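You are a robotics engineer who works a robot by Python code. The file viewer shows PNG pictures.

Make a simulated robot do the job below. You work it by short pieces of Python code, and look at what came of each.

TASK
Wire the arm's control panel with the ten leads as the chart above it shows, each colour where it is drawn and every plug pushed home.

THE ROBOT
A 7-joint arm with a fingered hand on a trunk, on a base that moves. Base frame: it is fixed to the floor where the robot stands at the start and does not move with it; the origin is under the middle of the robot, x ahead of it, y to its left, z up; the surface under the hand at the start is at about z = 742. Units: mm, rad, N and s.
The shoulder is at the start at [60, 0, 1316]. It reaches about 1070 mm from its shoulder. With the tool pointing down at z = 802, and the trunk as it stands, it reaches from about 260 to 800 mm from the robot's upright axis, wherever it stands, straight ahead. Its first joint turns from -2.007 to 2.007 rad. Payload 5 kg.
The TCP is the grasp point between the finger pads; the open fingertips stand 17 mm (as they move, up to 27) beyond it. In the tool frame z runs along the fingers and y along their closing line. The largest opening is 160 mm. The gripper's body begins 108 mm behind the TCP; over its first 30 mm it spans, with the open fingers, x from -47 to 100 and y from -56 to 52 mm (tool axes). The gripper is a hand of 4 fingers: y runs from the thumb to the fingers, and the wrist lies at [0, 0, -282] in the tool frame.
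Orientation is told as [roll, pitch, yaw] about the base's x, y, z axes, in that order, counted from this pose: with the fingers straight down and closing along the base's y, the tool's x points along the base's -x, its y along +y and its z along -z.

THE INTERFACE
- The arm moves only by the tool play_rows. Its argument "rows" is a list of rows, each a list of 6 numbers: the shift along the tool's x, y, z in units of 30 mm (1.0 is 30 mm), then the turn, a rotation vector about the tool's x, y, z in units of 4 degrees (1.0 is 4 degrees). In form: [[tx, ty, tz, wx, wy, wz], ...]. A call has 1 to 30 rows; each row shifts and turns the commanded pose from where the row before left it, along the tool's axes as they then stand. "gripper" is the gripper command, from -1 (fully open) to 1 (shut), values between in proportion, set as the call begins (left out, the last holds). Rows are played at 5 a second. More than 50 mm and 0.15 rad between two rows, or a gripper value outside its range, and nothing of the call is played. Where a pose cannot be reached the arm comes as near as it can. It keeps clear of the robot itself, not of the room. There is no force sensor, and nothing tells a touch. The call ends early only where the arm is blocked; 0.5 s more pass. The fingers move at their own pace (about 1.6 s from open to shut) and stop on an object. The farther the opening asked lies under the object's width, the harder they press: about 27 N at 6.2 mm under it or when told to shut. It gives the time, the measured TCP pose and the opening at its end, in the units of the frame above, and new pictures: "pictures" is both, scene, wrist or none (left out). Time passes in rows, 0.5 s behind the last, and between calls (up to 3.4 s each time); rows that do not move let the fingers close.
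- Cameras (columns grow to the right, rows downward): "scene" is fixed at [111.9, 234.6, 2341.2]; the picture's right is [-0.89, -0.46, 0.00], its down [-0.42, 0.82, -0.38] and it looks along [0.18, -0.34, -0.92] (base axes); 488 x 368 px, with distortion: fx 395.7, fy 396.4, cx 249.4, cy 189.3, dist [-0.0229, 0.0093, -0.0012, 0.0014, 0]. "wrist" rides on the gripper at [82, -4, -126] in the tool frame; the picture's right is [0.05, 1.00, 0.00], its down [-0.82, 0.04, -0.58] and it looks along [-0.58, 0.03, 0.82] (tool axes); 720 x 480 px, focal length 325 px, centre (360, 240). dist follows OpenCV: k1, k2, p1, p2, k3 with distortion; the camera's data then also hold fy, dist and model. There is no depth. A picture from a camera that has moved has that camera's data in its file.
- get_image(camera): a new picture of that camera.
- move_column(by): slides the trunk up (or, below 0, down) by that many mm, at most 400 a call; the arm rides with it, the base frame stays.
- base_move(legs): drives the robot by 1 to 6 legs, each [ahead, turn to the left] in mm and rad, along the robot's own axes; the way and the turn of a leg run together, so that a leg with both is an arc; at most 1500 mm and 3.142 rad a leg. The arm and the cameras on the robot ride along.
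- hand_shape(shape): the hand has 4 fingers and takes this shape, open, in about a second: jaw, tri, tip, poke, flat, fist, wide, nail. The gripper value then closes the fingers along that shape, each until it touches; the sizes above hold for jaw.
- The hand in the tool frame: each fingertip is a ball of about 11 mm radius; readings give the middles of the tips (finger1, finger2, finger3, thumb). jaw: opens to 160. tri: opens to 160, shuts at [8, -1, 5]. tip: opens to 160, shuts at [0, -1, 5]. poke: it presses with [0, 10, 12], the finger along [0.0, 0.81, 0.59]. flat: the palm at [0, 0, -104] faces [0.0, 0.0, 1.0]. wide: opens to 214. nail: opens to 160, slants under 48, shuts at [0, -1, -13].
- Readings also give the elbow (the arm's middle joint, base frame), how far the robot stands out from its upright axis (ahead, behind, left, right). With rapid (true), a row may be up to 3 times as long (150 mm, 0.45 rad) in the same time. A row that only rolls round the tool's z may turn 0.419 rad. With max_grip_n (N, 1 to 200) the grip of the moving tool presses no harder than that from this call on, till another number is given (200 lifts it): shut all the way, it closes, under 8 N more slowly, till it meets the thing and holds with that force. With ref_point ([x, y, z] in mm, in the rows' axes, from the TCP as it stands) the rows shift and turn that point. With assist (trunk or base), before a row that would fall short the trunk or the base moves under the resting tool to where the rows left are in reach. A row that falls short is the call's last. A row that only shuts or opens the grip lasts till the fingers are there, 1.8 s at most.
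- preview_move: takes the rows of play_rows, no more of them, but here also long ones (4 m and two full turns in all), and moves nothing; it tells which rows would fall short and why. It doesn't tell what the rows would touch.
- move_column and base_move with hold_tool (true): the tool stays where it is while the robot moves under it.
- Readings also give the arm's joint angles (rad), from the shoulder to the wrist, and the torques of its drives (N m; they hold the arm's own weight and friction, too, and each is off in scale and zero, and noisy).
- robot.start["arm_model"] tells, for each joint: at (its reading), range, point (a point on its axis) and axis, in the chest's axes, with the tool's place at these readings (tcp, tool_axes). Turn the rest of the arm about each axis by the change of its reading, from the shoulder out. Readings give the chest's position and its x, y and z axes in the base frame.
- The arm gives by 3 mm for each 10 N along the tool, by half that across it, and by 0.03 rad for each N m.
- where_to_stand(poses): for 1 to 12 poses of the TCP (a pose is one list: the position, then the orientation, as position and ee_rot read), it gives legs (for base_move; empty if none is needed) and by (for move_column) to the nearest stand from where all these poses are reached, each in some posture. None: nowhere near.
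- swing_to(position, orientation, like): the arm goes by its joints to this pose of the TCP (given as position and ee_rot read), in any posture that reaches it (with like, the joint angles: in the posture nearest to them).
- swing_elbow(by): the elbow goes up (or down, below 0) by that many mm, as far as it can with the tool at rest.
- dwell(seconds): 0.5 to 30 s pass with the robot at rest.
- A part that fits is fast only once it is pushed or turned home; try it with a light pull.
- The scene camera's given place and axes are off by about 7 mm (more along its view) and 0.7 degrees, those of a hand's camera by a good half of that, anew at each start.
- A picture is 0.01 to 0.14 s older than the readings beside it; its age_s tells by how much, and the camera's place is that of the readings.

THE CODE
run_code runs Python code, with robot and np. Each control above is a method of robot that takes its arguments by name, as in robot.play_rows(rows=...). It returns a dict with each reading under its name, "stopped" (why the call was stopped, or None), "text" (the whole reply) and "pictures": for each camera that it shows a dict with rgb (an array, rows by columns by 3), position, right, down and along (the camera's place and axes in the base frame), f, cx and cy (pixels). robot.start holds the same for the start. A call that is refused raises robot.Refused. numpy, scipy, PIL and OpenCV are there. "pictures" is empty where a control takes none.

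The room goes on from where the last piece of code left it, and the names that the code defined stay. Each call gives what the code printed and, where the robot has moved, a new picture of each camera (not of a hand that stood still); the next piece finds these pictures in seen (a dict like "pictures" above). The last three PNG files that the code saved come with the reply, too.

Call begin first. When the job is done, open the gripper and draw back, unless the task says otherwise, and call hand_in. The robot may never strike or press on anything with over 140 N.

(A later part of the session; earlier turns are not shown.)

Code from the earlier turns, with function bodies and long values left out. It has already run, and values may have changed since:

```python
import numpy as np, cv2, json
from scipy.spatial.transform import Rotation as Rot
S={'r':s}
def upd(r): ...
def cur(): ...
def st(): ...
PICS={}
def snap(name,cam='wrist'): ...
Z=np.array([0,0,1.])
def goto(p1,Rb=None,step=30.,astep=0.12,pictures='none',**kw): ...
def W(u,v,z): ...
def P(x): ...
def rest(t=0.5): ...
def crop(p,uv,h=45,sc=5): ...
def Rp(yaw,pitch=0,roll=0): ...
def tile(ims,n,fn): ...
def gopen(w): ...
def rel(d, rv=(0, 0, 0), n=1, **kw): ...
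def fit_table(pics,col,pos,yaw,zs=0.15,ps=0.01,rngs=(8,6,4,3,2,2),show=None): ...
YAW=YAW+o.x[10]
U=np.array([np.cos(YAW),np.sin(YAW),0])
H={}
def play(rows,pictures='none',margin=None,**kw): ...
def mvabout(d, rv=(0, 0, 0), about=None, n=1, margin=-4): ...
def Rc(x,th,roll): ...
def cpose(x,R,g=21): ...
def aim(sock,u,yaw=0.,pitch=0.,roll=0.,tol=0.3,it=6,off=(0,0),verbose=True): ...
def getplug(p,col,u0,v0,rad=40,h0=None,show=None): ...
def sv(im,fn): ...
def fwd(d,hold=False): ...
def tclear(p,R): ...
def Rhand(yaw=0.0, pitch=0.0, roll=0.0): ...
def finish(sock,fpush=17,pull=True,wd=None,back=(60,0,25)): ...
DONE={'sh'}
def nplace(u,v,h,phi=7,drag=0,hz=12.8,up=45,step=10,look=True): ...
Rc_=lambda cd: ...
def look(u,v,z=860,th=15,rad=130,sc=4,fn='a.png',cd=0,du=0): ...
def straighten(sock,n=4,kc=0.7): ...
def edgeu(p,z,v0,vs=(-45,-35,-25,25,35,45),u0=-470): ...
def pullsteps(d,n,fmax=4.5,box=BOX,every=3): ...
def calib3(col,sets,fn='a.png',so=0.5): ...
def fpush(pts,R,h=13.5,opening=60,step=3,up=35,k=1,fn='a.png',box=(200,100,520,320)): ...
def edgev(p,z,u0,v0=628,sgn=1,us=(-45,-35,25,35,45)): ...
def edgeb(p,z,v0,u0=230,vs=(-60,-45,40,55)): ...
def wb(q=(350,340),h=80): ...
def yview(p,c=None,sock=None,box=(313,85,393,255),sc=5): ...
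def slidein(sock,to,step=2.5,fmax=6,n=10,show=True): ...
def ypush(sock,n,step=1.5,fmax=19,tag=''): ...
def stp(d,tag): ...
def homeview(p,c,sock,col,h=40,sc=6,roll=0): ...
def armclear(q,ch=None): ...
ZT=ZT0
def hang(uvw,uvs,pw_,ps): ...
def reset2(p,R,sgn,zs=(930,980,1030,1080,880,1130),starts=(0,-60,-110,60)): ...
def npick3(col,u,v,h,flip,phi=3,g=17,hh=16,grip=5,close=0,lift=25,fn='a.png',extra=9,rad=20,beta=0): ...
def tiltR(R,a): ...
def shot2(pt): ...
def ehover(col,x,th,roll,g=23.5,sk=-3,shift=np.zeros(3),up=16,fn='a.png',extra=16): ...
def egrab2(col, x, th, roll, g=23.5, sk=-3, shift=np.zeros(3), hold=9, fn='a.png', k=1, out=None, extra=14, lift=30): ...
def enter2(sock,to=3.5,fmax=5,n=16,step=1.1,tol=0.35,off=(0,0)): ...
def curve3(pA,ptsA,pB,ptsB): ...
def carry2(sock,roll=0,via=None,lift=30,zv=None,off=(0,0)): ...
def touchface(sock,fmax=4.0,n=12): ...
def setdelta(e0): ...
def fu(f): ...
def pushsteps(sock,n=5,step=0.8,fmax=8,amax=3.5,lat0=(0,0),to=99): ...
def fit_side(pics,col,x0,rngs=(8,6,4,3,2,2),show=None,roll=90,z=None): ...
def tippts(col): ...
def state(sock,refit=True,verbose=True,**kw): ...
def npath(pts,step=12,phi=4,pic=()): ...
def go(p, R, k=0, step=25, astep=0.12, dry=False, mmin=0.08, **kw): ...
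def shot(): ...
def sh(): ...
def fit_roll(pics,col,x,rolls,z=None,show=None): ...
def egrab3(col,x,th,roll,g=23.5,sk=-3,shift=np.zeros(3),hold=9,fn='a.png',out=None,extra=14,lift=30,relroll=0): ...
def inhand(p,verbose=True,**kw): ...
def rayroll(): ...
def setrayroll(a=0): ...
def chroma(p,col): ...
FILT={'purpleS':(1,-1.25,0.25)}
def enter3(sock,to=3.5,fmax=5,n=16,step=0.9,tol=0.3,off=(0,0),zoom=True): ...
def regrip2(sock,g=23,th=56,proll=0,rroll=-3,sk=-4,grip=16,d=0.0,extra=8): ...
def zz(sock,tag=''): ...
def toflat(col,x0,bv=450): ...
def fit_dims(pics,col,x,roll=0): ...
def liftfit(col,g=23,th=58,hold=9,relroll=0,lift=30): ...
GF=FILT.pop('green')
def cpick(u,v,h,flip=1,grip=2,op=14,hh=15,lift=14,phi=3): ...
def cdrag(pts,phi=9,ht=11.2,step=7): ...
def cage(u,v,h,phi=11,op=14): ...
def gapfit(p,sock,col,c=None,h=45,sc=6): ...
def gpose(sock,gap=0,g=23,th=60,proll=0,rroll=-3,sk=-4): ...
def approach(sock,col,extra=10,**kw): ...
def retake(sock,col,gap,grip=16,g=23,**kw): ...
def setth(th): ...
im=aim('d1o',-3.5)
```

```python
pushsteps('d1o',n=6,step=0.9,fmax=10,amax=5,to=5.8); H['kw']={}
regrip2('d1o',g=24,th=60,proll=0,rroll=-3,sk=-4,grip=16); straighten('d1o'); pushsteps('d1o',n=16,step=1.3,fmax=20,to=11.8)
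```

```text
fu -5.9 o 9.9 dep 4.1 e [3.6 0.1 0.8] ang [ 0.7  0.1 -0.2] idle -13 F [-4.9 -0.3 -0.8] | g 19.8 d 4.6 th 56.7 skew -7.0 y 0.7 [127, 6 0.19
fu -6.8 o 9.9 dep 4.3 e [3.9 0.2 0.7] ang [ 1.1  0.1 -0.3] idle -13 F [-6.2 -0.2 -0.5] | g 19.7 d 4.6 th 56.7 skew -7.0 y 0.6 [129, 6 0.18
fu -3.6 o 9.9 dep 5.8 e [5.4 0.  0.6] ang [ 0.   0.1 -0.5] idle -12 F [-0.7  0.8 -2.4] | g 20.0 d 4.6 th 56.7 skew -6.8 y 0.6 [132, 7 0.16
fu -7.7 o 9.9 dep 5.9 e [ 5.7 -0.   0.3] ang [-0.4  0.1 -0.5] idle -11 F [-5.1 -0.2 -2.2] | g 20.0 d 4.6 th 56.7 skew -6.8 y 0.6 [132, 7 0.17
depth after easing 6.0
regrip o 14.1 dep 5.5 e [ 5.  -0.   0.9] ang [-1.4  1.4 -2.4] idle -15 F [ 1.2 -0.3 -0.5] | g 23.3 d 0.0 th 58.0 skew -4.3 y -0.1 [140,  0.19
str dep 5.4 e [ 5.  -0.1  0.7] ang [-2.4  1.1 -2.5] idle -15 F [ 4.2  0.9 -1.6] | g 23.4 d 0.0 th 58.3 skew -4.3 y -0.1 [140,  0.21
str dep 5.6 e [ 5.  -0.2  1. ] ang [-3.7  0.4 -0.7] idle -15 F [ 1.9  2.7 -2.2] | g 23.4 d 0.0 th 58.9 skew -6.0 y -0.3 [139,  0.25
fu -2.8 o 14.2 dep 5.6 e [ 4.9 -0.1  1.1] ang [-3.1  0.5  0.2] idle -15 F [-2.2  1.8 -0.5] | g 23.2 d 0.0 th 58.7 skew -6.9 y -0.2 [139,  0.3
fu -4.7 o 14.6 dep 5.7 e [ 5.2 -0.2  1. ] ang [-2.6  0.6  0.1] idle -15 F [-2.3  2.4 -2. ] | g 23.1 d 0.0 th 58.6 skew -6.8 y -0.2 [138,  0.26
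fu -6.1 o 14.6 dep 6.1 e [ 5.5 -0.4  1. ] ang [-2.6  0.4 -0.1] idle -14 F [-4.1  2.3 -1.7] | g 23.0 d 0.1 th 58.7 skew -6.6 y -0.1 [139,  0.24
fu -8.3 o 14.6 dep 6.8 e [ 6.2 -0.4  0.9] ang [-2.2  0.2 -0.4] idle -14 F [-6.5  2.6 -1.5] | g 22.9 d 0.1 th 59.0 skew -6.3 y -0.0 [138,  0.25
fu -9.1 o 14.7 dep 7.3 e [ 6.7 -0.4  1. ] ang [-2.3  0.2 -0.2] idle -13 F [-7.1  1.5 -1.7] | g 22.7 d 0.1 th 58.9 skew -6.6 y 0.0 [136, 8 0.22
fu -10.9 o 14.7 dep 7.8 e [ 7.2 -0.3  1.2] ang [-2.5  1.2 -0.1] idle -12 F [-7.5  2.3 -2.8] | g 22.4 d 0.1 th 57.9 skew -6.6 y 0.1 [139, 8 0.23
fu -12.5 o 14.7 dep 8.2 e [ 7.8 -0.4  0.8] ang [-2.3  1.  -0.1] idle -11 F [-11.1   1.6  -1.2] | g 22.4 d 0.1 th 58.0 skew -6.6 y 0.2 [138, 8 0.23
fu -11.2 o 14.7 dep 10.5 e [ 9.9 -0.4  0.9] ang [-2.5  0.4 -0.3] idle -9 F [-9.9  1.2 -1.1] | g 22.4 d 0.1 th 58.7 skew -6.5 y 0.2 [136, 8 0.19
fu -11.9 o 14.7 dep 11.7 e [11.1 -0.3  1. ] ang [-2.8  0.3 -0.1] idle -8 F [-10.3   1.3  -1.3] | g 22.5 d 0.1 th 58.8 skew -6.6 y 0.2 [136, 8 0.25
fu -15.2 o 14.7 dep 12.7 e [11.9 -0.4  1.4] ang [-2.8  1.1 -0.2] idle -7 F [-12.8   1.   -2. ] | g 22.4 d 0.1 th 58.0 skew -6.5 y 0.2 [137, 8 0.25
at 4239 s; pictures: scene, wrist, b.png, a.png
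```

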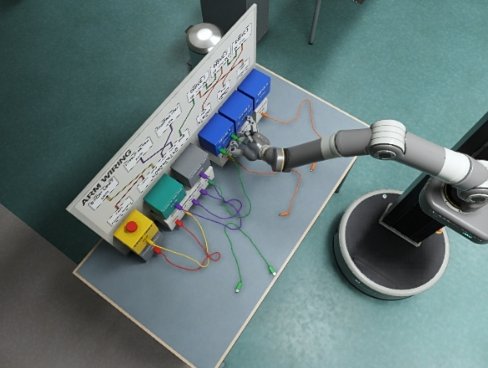

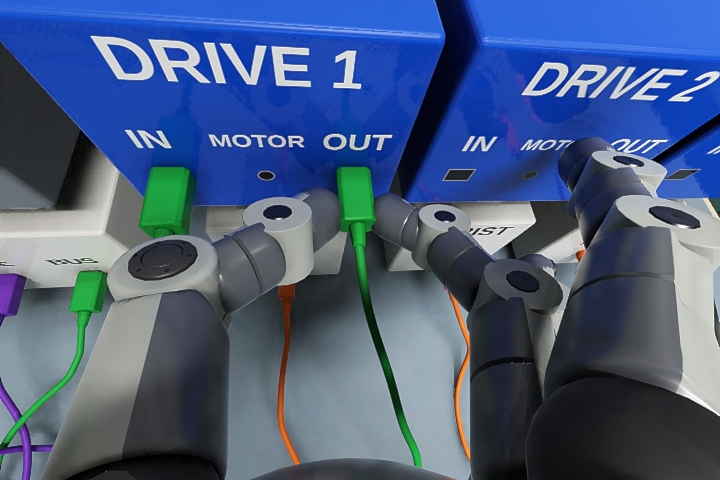

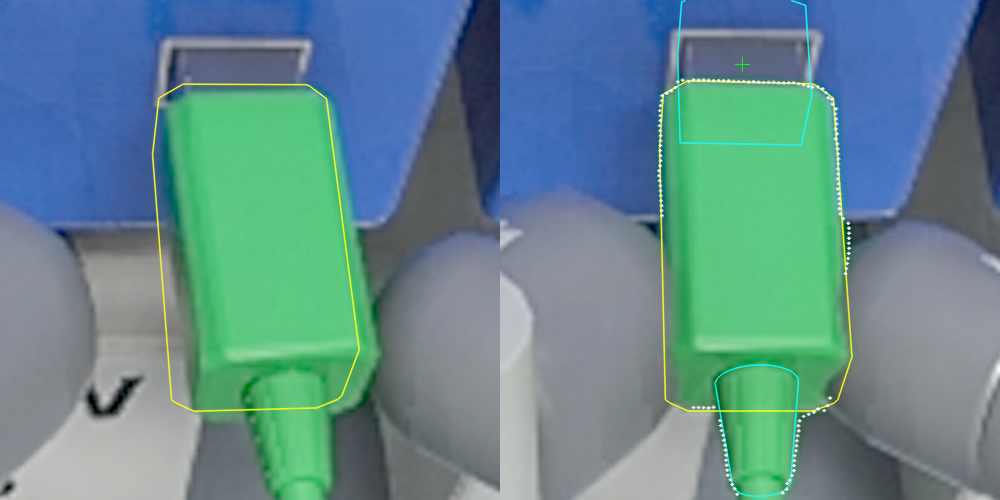

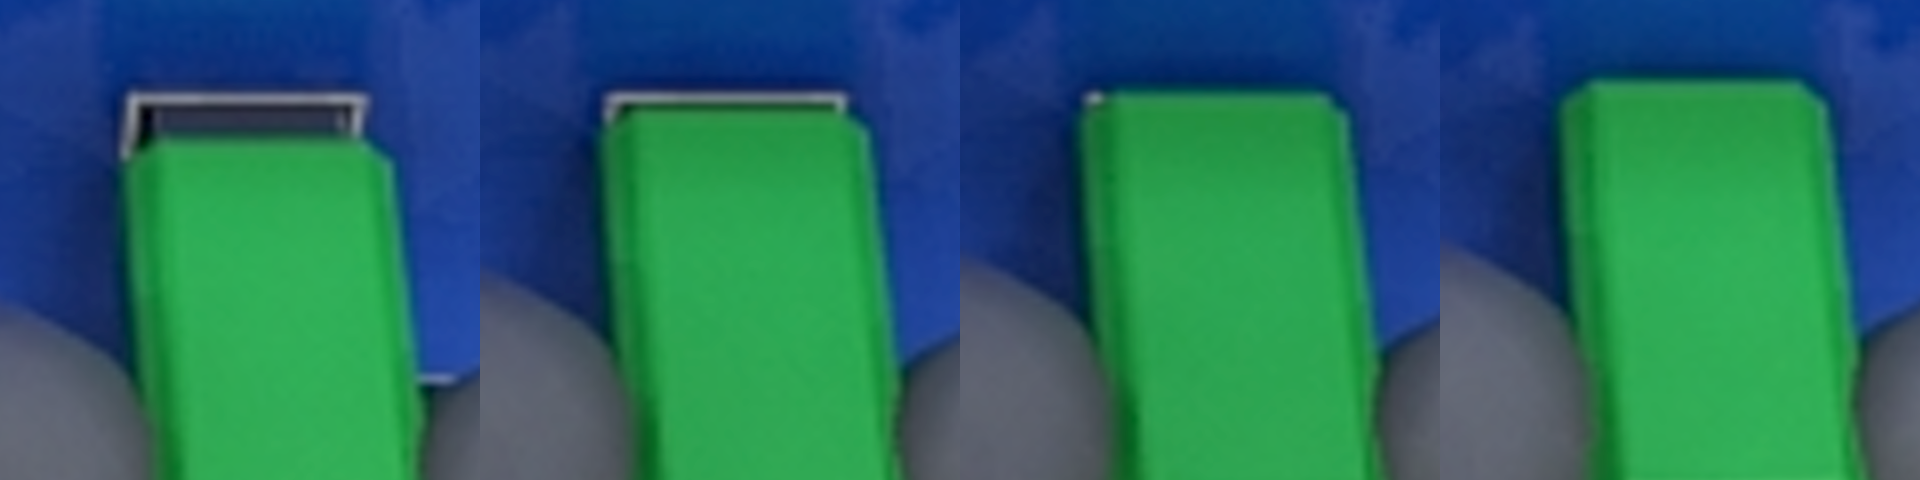

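```python
finish('d1o',fpush=17,back=(12,0,10)); DONE.add('d1o'); H['kw']={}
p=snap('ap'); out=[gapfit(p,'d1o','green')[1],gapfit(p,'d1i','green')[1]]; tile(out,2,'a.png'); FILT.pop('green')
goto(cur()[0]-U*70+Z*40,cur()[1],15); goto(cur()[0]-U*100+Z*10,cur()[1],20)
reset2(W(-330,-350,980),Rc_(0),+1); p=look(-290,-380,z=930,th=8,rad=200,sc=2.6,cd=0,fn='b.png')
```

```text
push dep 12.5 e [12.  -0.5  1.1] ang [-2.9  1.4 -0.3] idle -7 F [-12.2   0.6  -2.6] | g 22.1 d 0.1 th 57.7 skew -6.4 y 0.4 [138, 8 0.26
push dep 12.3 e [12.  -0.5  0.6] ang [-2.6  1.  -0.3] idle -7 F [-14.2   0.8  -2.3] | g 21.8 d 0.1 th 58.0 skew -6.4 y 0.6 [137, 8 0.37
push dep 12.7 e [12.2 -0.4  1.3] ang [-2.1  2.4 -0.1] idle -7 F [-15.    0.4  -3.3] | g 21.8 d 0.1 th 56.7 skew -6.6 y 0.7 [137, 8 0.3
push dep 12.7 e [12.  -0.4  1.4] ang [-3.3  1.9 -0.2] idle -6 F [-18.6   1.   -2.4] | g 22.0 d 0.1 th 57.3 skew -6.5 y 0.8 [136, 8 0.26
ease dep 12.7 e [11.8 -0.3  1.7] ang [-4.2  2.2  0.2] idle -7 F [-1.2  3.1 -3.8] | g 22.1 d 0.0 th 57.3 skew -6.9 y 0.5 [136, 8 0.28
pull dep 12.7 e [11.9 -0.2  1.6] ang [-4.1  2.   0.4] idle -7 F [ 1.1  3.7 -3.4] | g 22.3 d 0.1 th 57.5 skew -7.1 y 0.4 [136, 8 0.24
pull dep 12.3 e [12.1 -0.5  0.6] ang [-3.   0.8  0.2] idle -8 F [ 5.2  4.3 -3.7] | g 22.1 d 0.1 th 58.8 skew -6.9 y 0.2 [134, 8 0.29
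re dep 12.7 e [12.  -0.4  1.2] ang [-3.1  1.1  0.2] idle -8 F [-4.5  2.2 -2.3] | g 22.3 d 0.1 th 58.4 skew -6.9 y 0.1 [136, 8 0.22
re dep 12.6 e [12.  -0.3  1.2] ang [-3.8  1.5  0.2] idle -7 F [-7.6  2.2 -4.1] | g 21.6 d 0.1 th 57.9 skew -6.9 y 0.4 [135, 8 0.26
ease dep 12.5 e [12.  -0.4  1. ] ang [-3.6  1.5  0. ] idle -7 F [-3.6  2.6 -3.5] | g 21.6 d 0.1 th 57.9 skew -6.7 y 0.5 [135, 8 0.24
home depth 12.7 under pull 12.342801222344532
d1o gap -1.0 yaw,pitch [0.9 3. ] dv -0.5 89 0.26
d1i gap -0.8 yaw,pitch [-2.   4.4] dv -0.1 101 0.28
swung 930 (np.float64(155.0), array([-330., -350.,  921.]), array([-205., -155.,  988.]))
pos [215.2, -584.0, 931.1] rot [0.033, -0.003, 3.01] open 28.7 q [1.405, 0.525, -0.059, 1.854, -0.239, 0.897, 1.429] t 4254.4
at 4256 s; pictures: scene, wrist, a.png, b.png
```

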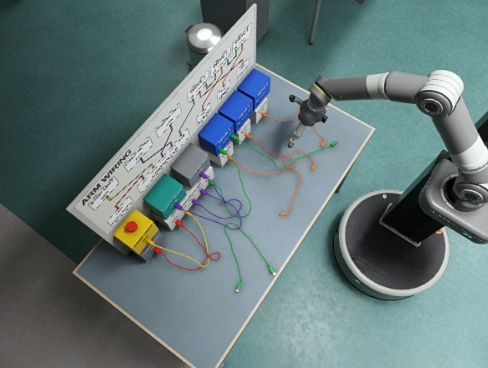

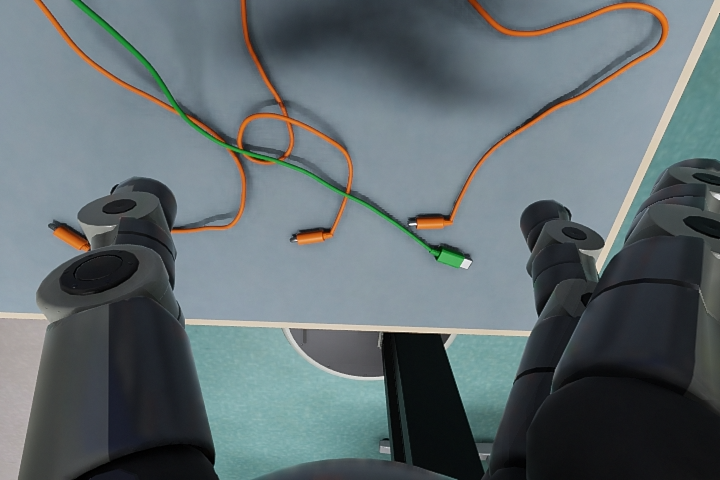

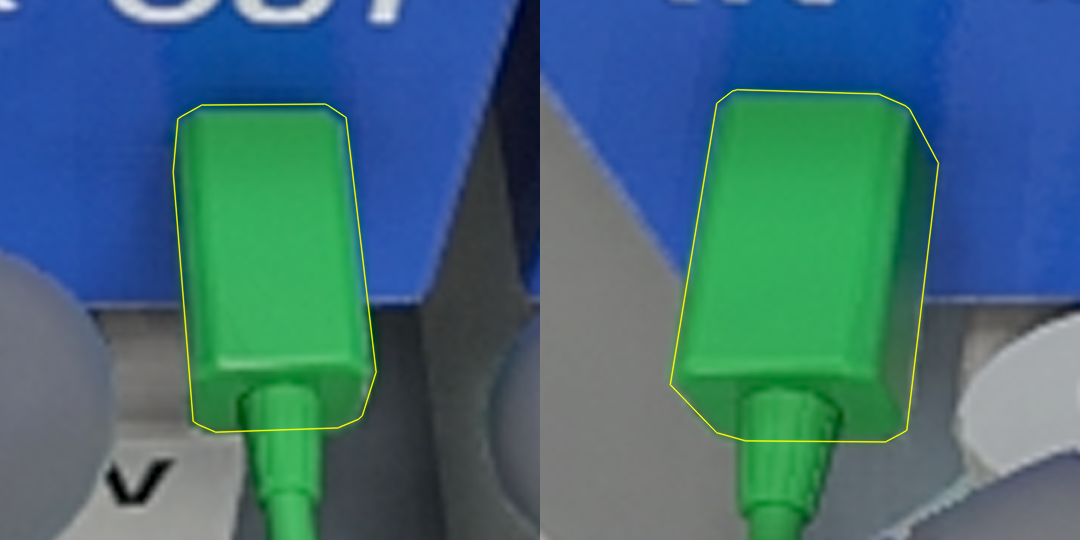

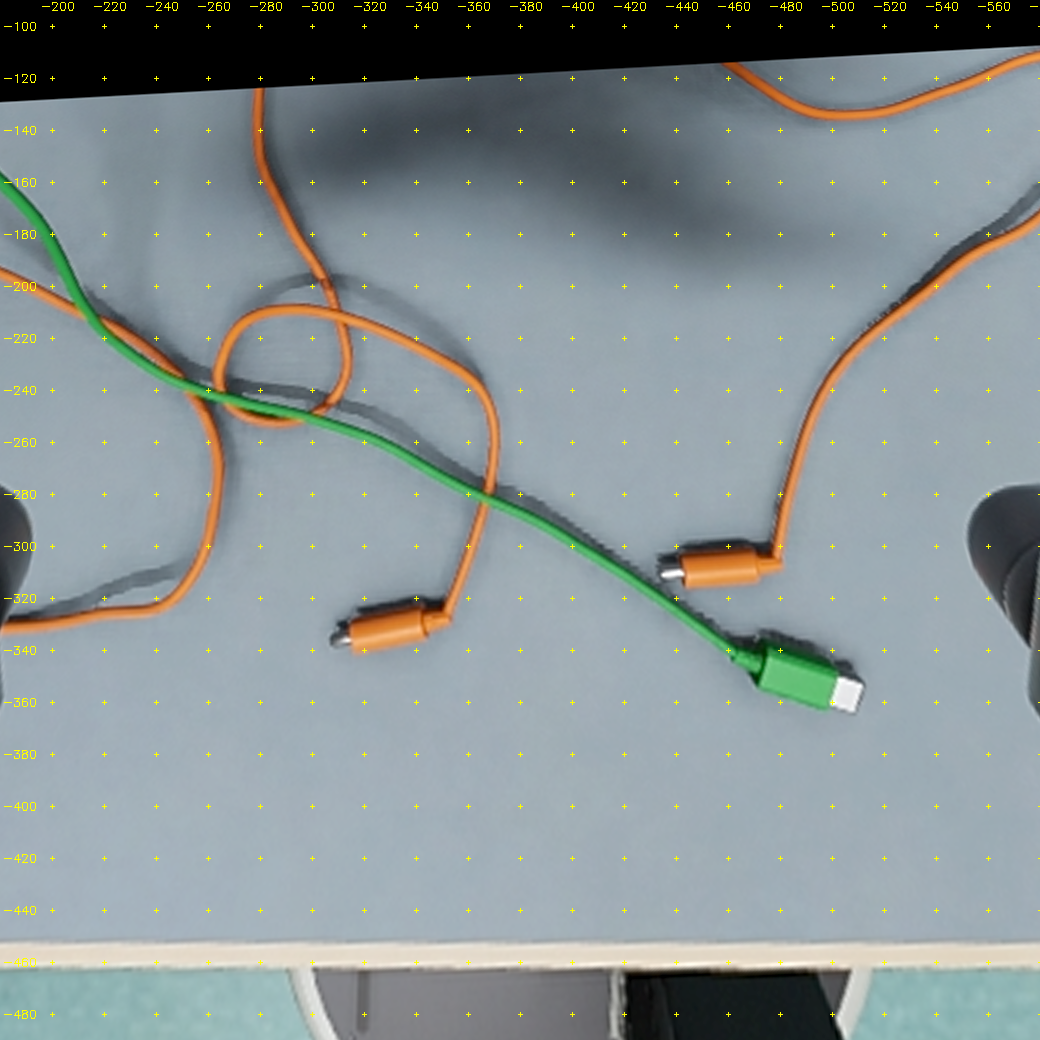

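```python
x=getplug(p,'green',-355,-500,20,253); go(W(-380,-420,900),Rc_(120)); fwd(-280)
go(W(-370,-480,880),Rc_(245)); st()
x=npick3('green',*P(x[:3])[:2],np.degrees(x[3]-YAW)%360,1,hh=16,g=17); st()
```

```text
plug green P [-351.8  -496.84  748.2 ] yaw -108.2 pitch,roll [-0.01  0.  ] bias -0.82 n 36 med 0.07
base [-862.35 -728.07] 89.0 None []
pos [158.0, -706.4, 879.0] rot [0.033, 0.005, 1.007] open 159.8 q [1.628, 0.7, 0.553, 1.847, -0.716, 0.887, -2.208] t 4266.7
plug green P [-352.4  -497.29  748.2 ] yaw -108.0 pitch,roll [0.01 0.01] bias -0.36 n 79 med 0.07
plug green P [-353.17 -497.23  748.2 ] yaw -108.3 pitch,roll [0.01 0.03] bias -0.24 n 88 med 0.1
down [23.1 16.5 23.  16.3] [-0.2  0.2 -0.8]
held 8.7 [[30.0, 100.0, 2.0], [0.0, 13.8, -12.3], [-30.4, 103.0, 1.3], [0.3, -18.0, -13.9]]
pos [181.4, -710.9, 770.4] rot [0.052, 0.001, 1.119] open 8.7 q [1.581, 0.948, 0.478, 1.728, -0.803, 0.766, -2.243] t 4279.0
at 4279 s; pictures: scene, wrist, a.png
```

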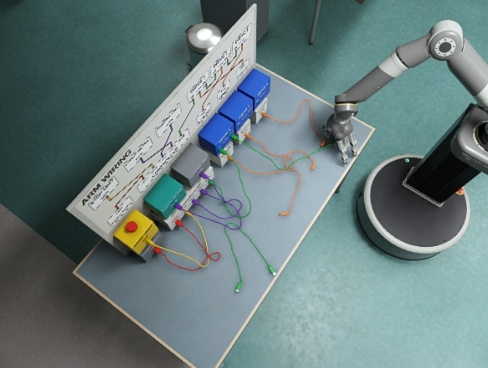

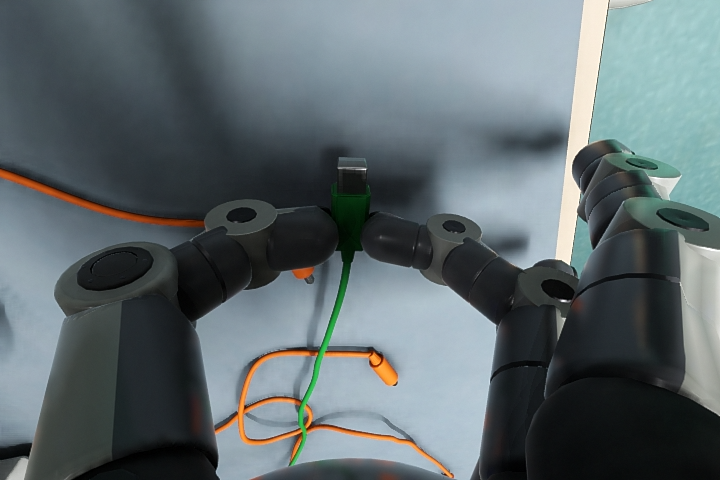

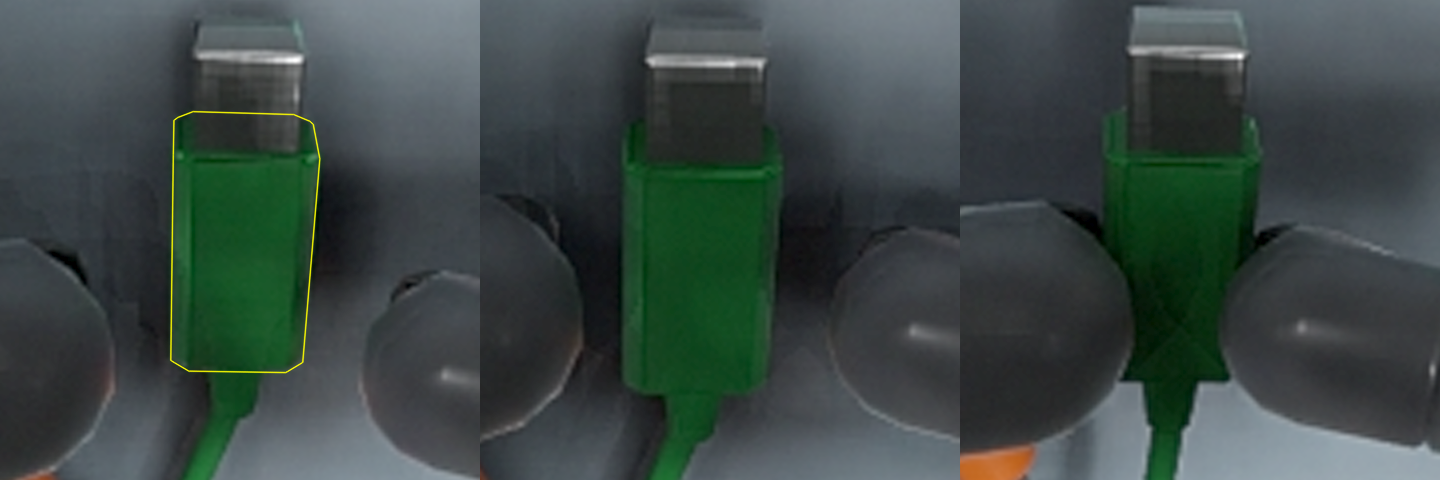

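```python
ims=[]; BX=(235,100,355,250)
npath([(-355,-475,150,250),(-440,-390,200,215),(-500,-260,200,170),(-490,-170,170,120),(-470,-140,90,85),(-459,-160,40,78)],pic=(2,4,5)); tile(ims,3,'a.png'); st()
```

```text
opening 8.2 z 879
 opening 8.2 z 929
 opening 6.8 z 927
 opening 7.2 z 900
 opening 7.2 z 819
 opening 7.2 z 768
pos [114.8, -380.0, 767.9] rot [0.075, -0.001, -1.907] open 7.2 q [0.567, 1.028, -0.084, 1.396, -0.204, 0.801, 0.934] t 4293.3
at 4293 s; pictures: scene, wrist, a.png
```

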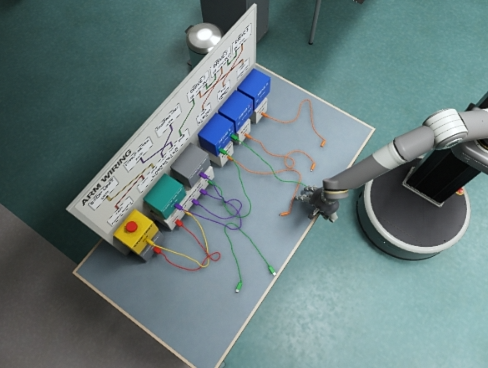

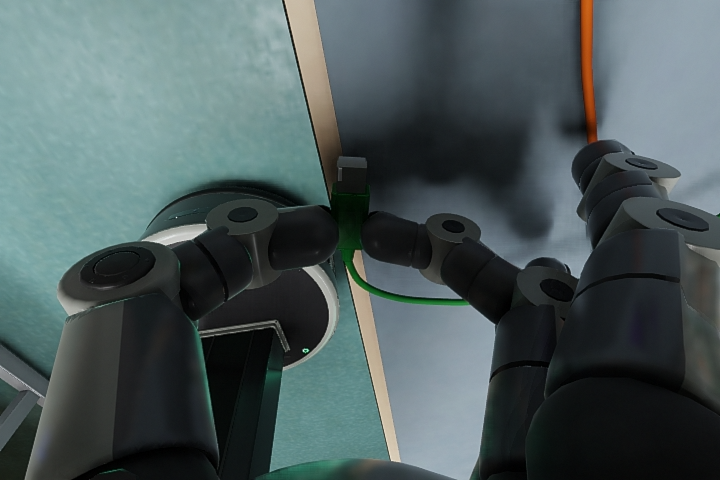

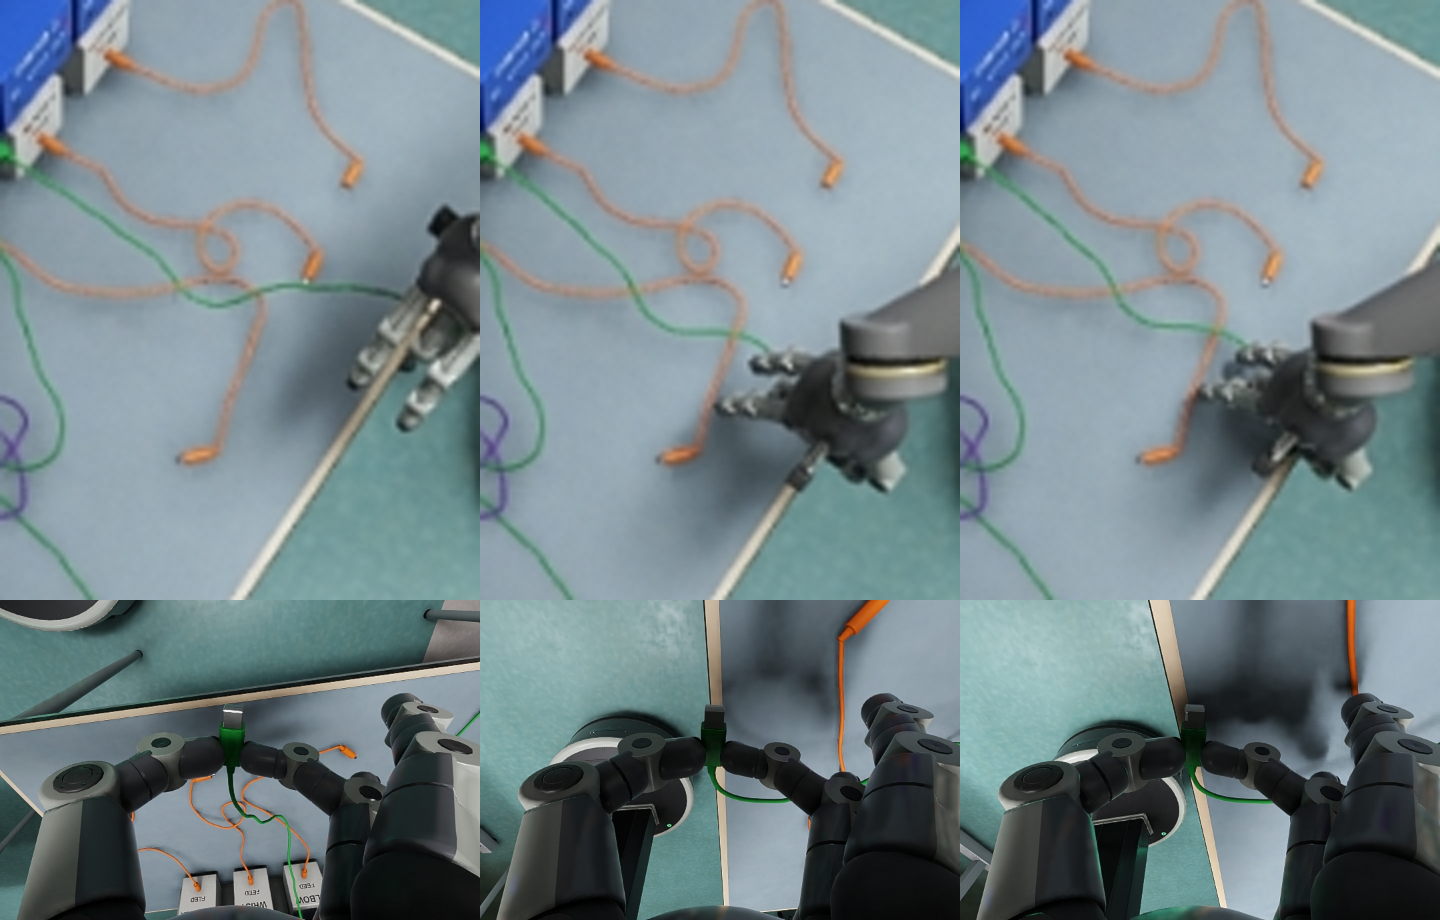

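```python
npath([(-462,-150,35,50),(-460,-158,30,78)])
x=nplace(-458,-160,82,phi=7,hz=15.5); print(P(x[:3]),np.degrees(x[3]-YAW))
```

```text
opening 7.4 z 766
 opening 7.4 z 758
tips [16.4 18.6 16.4 16.1] [0.2 1.7 4.6]
plug green P [-469.46 -142.    748.2 ] yaw 115.3 pitch,roll [-0.   -0.02] bias 0.22 n 76 med 0.15
[-469.46 -142.    748.2 ] 115.31308746372989
at 4304 s; pictures: scene, wrist, b.png
```

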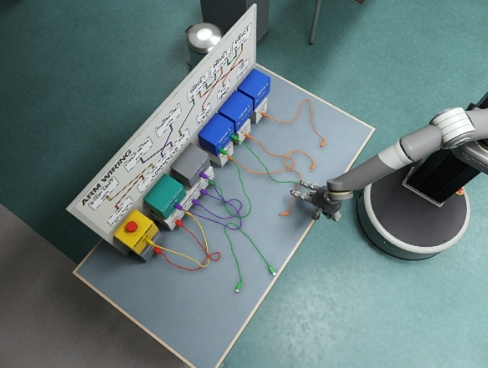

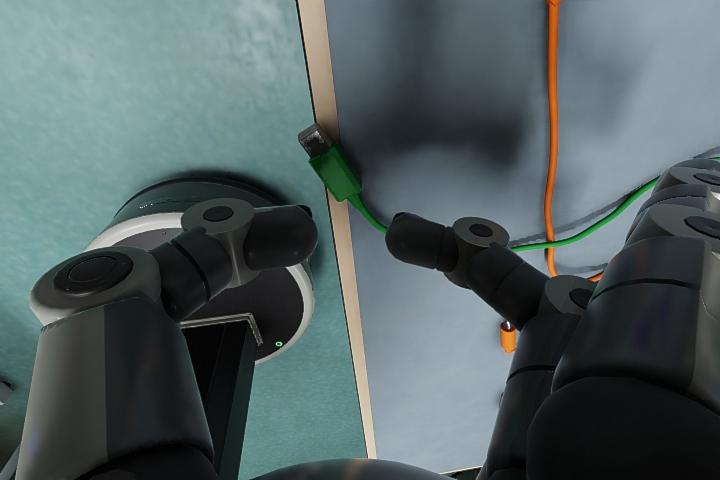

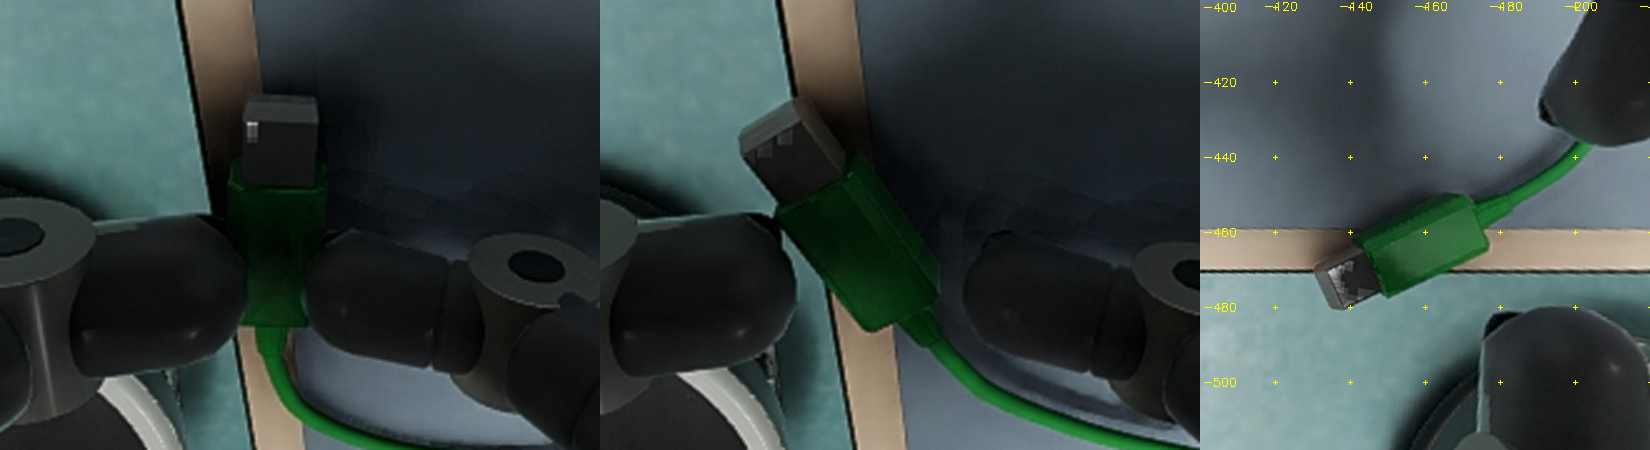

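```python
x0=x.copy(); pl=PICS['pl']; goto(cur()[0]+Z*130,cur()[1]); upd(robot.hand_shape(shape='tip')); fwd(90)
Rq=Rc(x0,58,-14); reset2(cpose(x0,Rq,23),Rq,-1); play([[0]*6]*2,gripper=gopen(32),max_grip_n=3); play([[0]*6]*3)
for rl in (-12,-18): Rz=Rc(x0-[0,0,0,0.07,0,0],58,rl); print(tclear(cpose(x0,Rz,24),Rz))
go(cpose(x0,Rq,23)+Z*50,Rq,step=20); goto(cpose(x0,Rq,23)+Z*22,Rq,12); rest(); p=snap('eh')
x=fit_roll([pl,p],'green',x0,(-10,-20,-30),show='a.png'); print(edgeu(p,ZT,P(x[:3])[1],vs=(30,40,50,-75,-85)))
```

```text
base [-858.44 -637.78] 89.0 None []
swung 930 (np.float64(147.0), array([-460., -167.,  913.]), array([-264.,  -70.,  930.]))
pos [109.6, -386.1, 931.0] rot [0.505, 0.967, -0.887] open 160.0 q [1.197, 0.735, 0.01, 1.986, -1.347, -1.222, 2.072] t 4311.6
[118. 102.  31.  53.  78.  89.  68.  20.  30.  60.  10.  43.  -7.  67.  17.  31.  14.  28.]
[114.  97.  28.  48.  73.  83.  69.  22.  25.  71.  23.  52.   3.  73.  25.  29.  13.  33.]
Traceback (most recent call last):
  File "code381", line 4, in go
    return _go2(p,R,k,step,astep,dry,mmin,**kw)
  File "code172", line 5, in go
    try: return _go(p,R,k,step,astep,dry,mmin,**kw)
                ~~~^^^^^^^^^^^^^^^^^^^^^^^^^^^^^^^^
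  File "code105", line 12, in go
    ps,d=turnposes(p,R,k_)
         ~~~~~~~~~^^^^^^^^
  File "code105", line 7, in turnposes
    L0=Rz(-y0)@R0_; L1=Rz(-Ryaw(R))@R; rv=Rot.from_matrix(L0.T@L1).as_rotvec()
       ~~^^^^^
TypeError: 'numpy.ndarray' object is not callable
at 4316 s; pictures: scene, wrist
```

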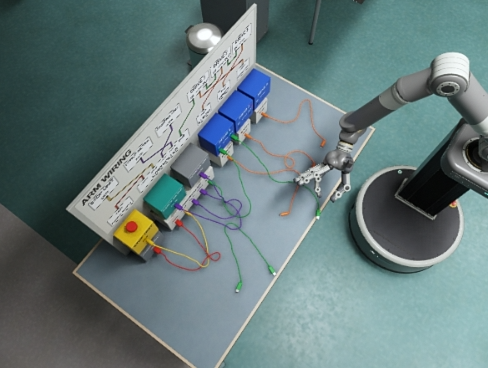

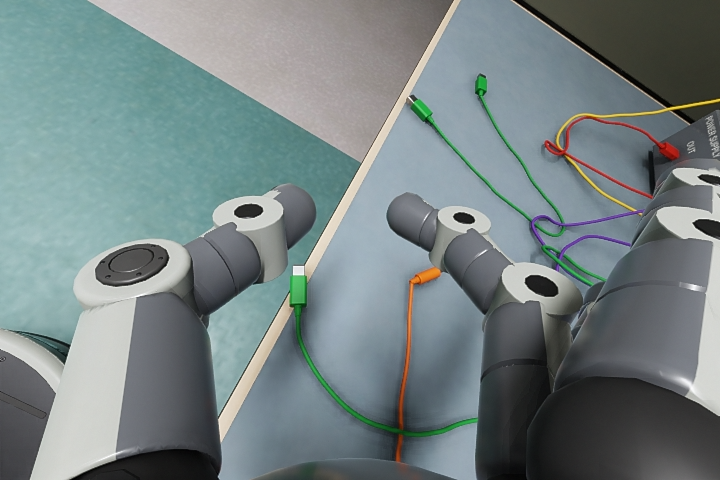

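```python
Rz=lambda a:Rot.from_euler('z',a).as_matrix()
import types
KEEP={k:v for k,v in globals().items() if (isinstance(v,types.FunctionType) and not k.startswith('_')) or k in ('AX','CAL','CT','O','OBS','PAT','PC','PCN','R0','REL','SK','SPH','U','V','Z','YAW','ZT','CX','CY','QA','QR','PT','TA0','TCP0','S','H','DIM')}
_play0=play
def play(*a,**k):
    bad=[n for n,v in KEEP.items() if globals()[n] is not v and not (isinstance(v,types.FunctionType) and isinstance(globals()[n],types.FunctionType))]
    if bad:
        for n in bad: globals()[n]=KEEP[n]
        raise RuntimeError('overwritten and restored: %s'%bad)
    return _play0(*a,**k)
KEEP['play']=play; print(len(KEEP),[k for k in KEEP if len(k)<=3])
go(cpose(x0,Rq,23)+Z*50,Rq,step=20); goto(cpose(x0,Rq,23)+Z*22,Rq,12); rest(); p=snap('eh')
x=fit_roll([PICS['pl'],p],'green',x0,(-10,-20,-30),show='a.png'); print(edgeu(p,ZT,P(x[:3])[1],vs=(30,40,50,-75,-85)))
```

```text
250 ['R0', 'ray', 'tri', 'S', 'upd', 'cur', 'st', 'YAW', 'F', 'T', 'sh', 'QA', 'QR', 'PT', 'AX', 'TA0', 'rod', 'fk', 'ik', 'U', 'V', 'Z', 'O', 'W', 'P', 'CAL', 'cam', 'CX', 'CY', 'pj', 'bp', 'SK', 'BA', 'gam', 'Rp', 'PC', 'Rg', 'Rc', 'ZT', 'DIM', 'CT', 'BP', 'rel', 'PCN', 'Rn', 'Rt', 'scv', 'wv', 'Rd', 'Ro', 'BA2', 'PAT', 'deg', 'H', 'REL', 'SPH', 'OBS', 'aim', 'Rf', 'Ri', 'tv', 'sv', 'ik6', 'Rz', 'go', 'fwd', 'jig', 'Rc_', 'Rh', 'fp', 'Rnp', 'pp', 'wb', 'stp', 'fu', 'zz']
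-10 [-468.2 -145.   747.4] 116.1 [-5. -3.] 135 0.19
-20 [-468.2 -144.9  747.4] 116.1 [-5. -4.] 135 0.19
-30 [-468.2 -145.   747.4] 116.1 [-5. -3.] 134 0.19
[-468.6 -468.5 -468.5 -468.4 -468.4]
at 4319 s; pictures: scene, wrist, a.png
```

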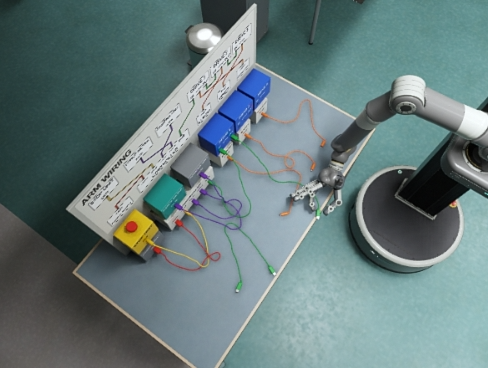

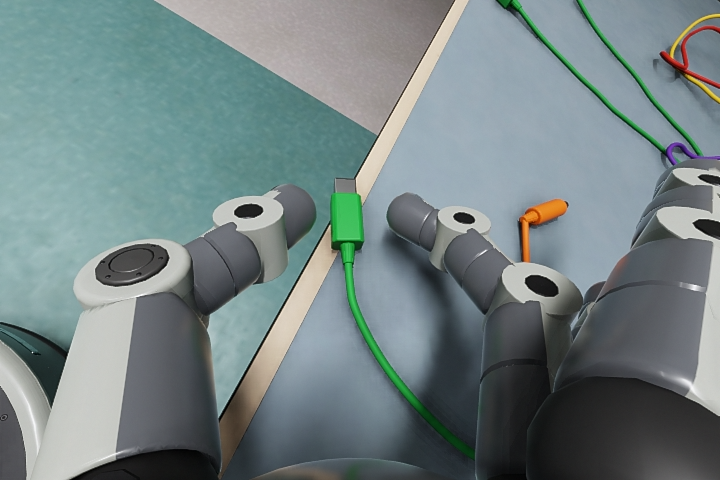

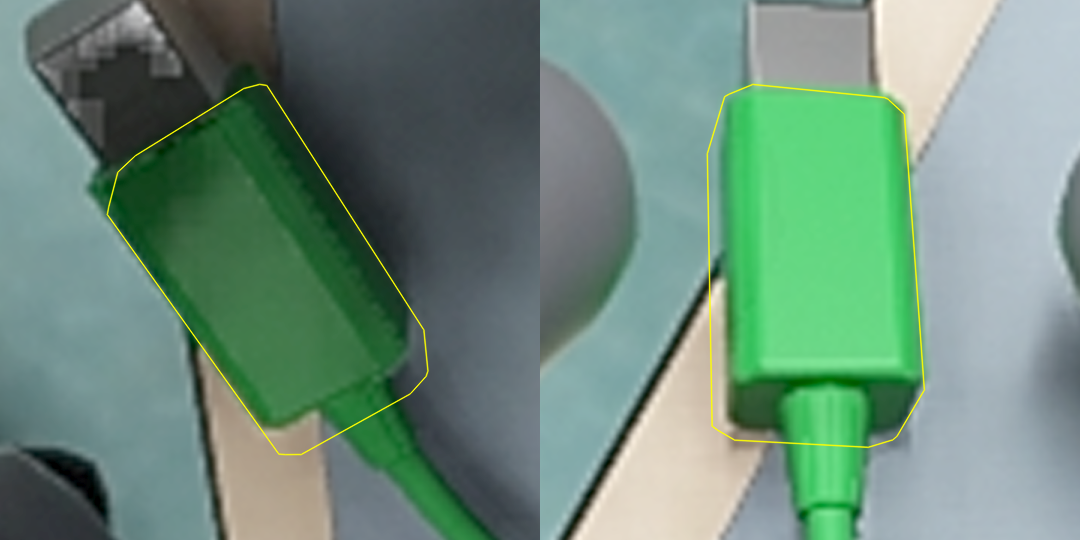

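```python
x=fit_table([p],'green',x[:3],x[3],rngs=(6,4,3,2,2)); x[:3]+=Rp(x[3])[:,0]*1.0; x[3]=YAW+np.radians(115); H['kw']={}
try: egrab2('green',x,58,-13,g=25,sk=-2,shift=-U*3,extra=14,hold=9)
except RuntimeError as e: print(e)
```

```text
plug green P [-467.43 -145.04  748.2 ] yaw 117.9 pitch,roll [ 0.   -0.02] bias -1.57 n 73 med 0.08
tips [71.2 13.2 23.1 -0.9] [ 0.6 -0.2  0.8] drop 1.8
9.2 [0.1, 16.8, 8.0] [-0.3, -20.6, 4.0] [11.7  3.4] [2.8 0.1 8.6]
bad pinch
at 4328 s; pictures: scene, wrist, a.png
```

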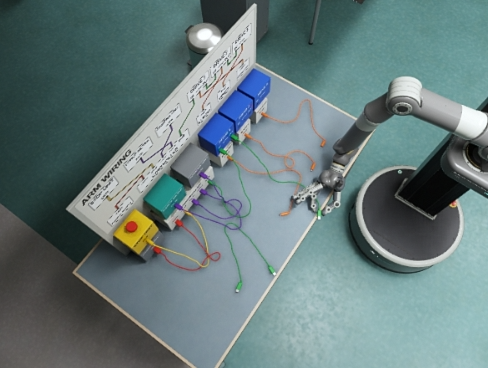

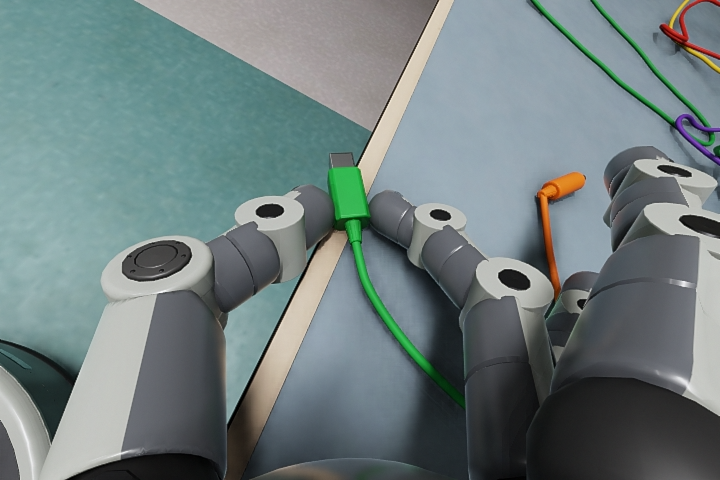

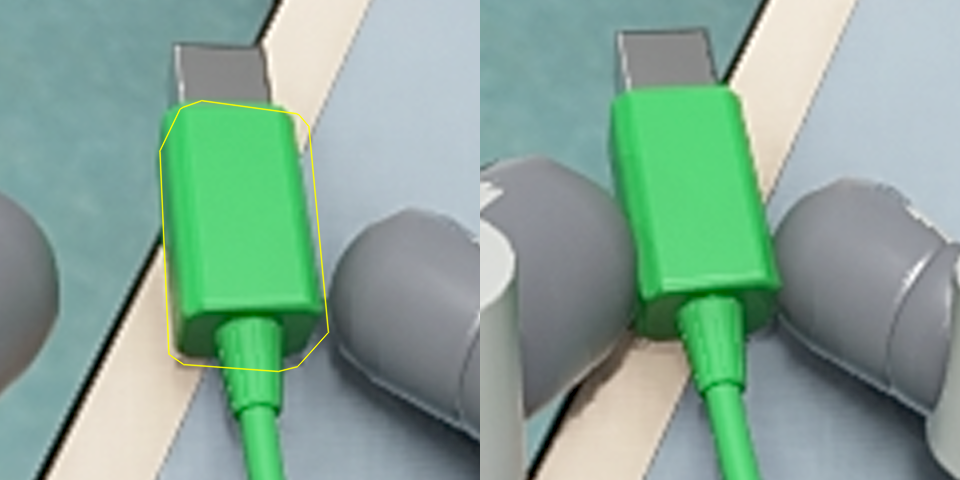

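```python
liftfit('green',g=24)
```

```text
9.1 [[30.0, 106.4, -2.8], [0.5, 14.2, 7.1], [-30.1, 106.8, -2.6], [-0.6, -20.4, 4.4]]
9.2 [[30.0, 106.4, -2.8], [0.5, 14.2, 7.1], [-30.4, 106.1, -0.6], [-0.6, -20.4, 4.4]]
[(0.17, np.float64(22.7)), (0.17, np.float64(22.7)), (0.17, np.float64(22.9)), (0.17, np.float64(22.9))]
   in hand: g 23.0 d 2.0 th 62.1 skew -8.0 y -4.1 [139, 78, -0.41, 0.17]
at 4332 s; pictures: scene, wrist, a.png
```

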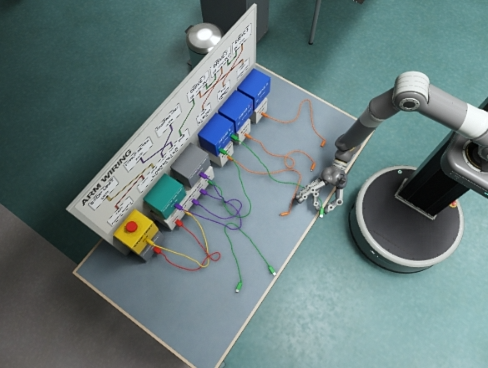

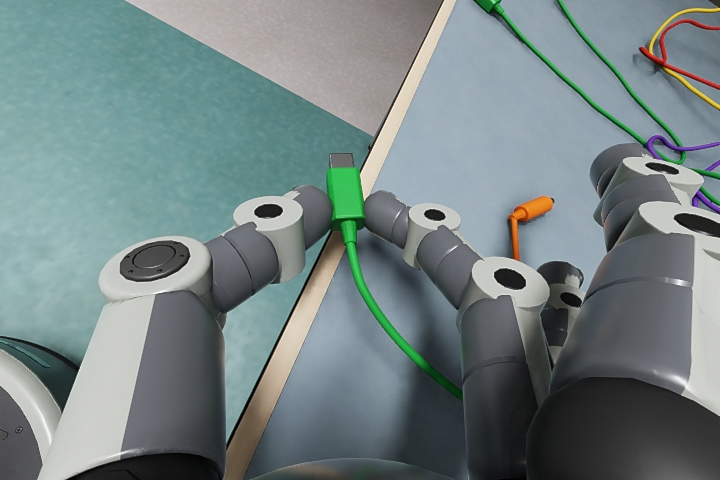

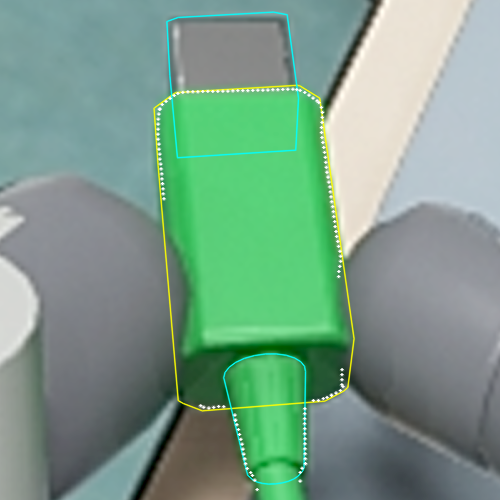

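```python
FILT['green']=GF; ims=[]; BX=(215,90,335,240)
rel(Z*60+U*25,n=6)
go(W(-400,-200,900),Rhand(yaw=70),step=15,astep=0.08); fwd(125,hold=True)
go(W(-320,-250,950),Rhand(yaw=25),step=15,astep=0.08); ims.append(shot())
im=carry2('d2i',via=[],zv=960,off=(0,9),lift=5); ims.append(shot()); tile(ims,2,'b.png'); sv(im,'a.png')
```

```text
base [-856.19 -510.49] 89.1 None []
[(-45, {'q': array([ 1.16,  0.53,  0.02,  2.47,  0.43, -1.11,  1.84]), 'margin': np.float64(0.07), 'q6min': np.float64(1.11), 'err': np.float64(0.0)})]
preview: every row is in reach | fingertips at the last pose, as now bent (base frame): [[270.0, -589.0, 977.0], [248.0, -500.0, 946.0], [242.0, -593.0, 924.0], [239.0, -467.0, 948.0]]
   in hand: g 23.3 d 1.8 th 60.0 skew -9.2 y -3.5 [140, 81, -0.31, 0.17]
pos [495.8, -508.7, 922.0] rot [-0.015, 1.046, 2.836] open 9.2 q [1.124, 0.939, 0.0, 1.536, 1.251, -0.665, 1.066] t 4349.0
tip [-21.87  -0.31   8.66] roll,up,left [2.2 1.7 0.7] idle -53.9 k 72 | g 23.2 d 2.0 th 58.2 skew -10.0 y -3.6 [141, 81, -0.31, 0.21]
tip [-5.8  -0.24  8.15] roll,up,left [-0.7 -0.9 -0.7] idle -38.3 k 68 | g 23.1 d 1.7 th 59.2 skew -9.5 y -3.4 [142, 81, -0.28, 0.2]
tip [-5.   -0.11  8.95] roll,up,left [-0.8 -0.7 -0.6] idle -37.6 k 67 | g 23.2 d 1.9 th 59.0 skew -9.5 y -3.5 [141, 81, -0.28, 0.21]
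at 4351 s; pictures: scene, wrist, b.png, a.png
```

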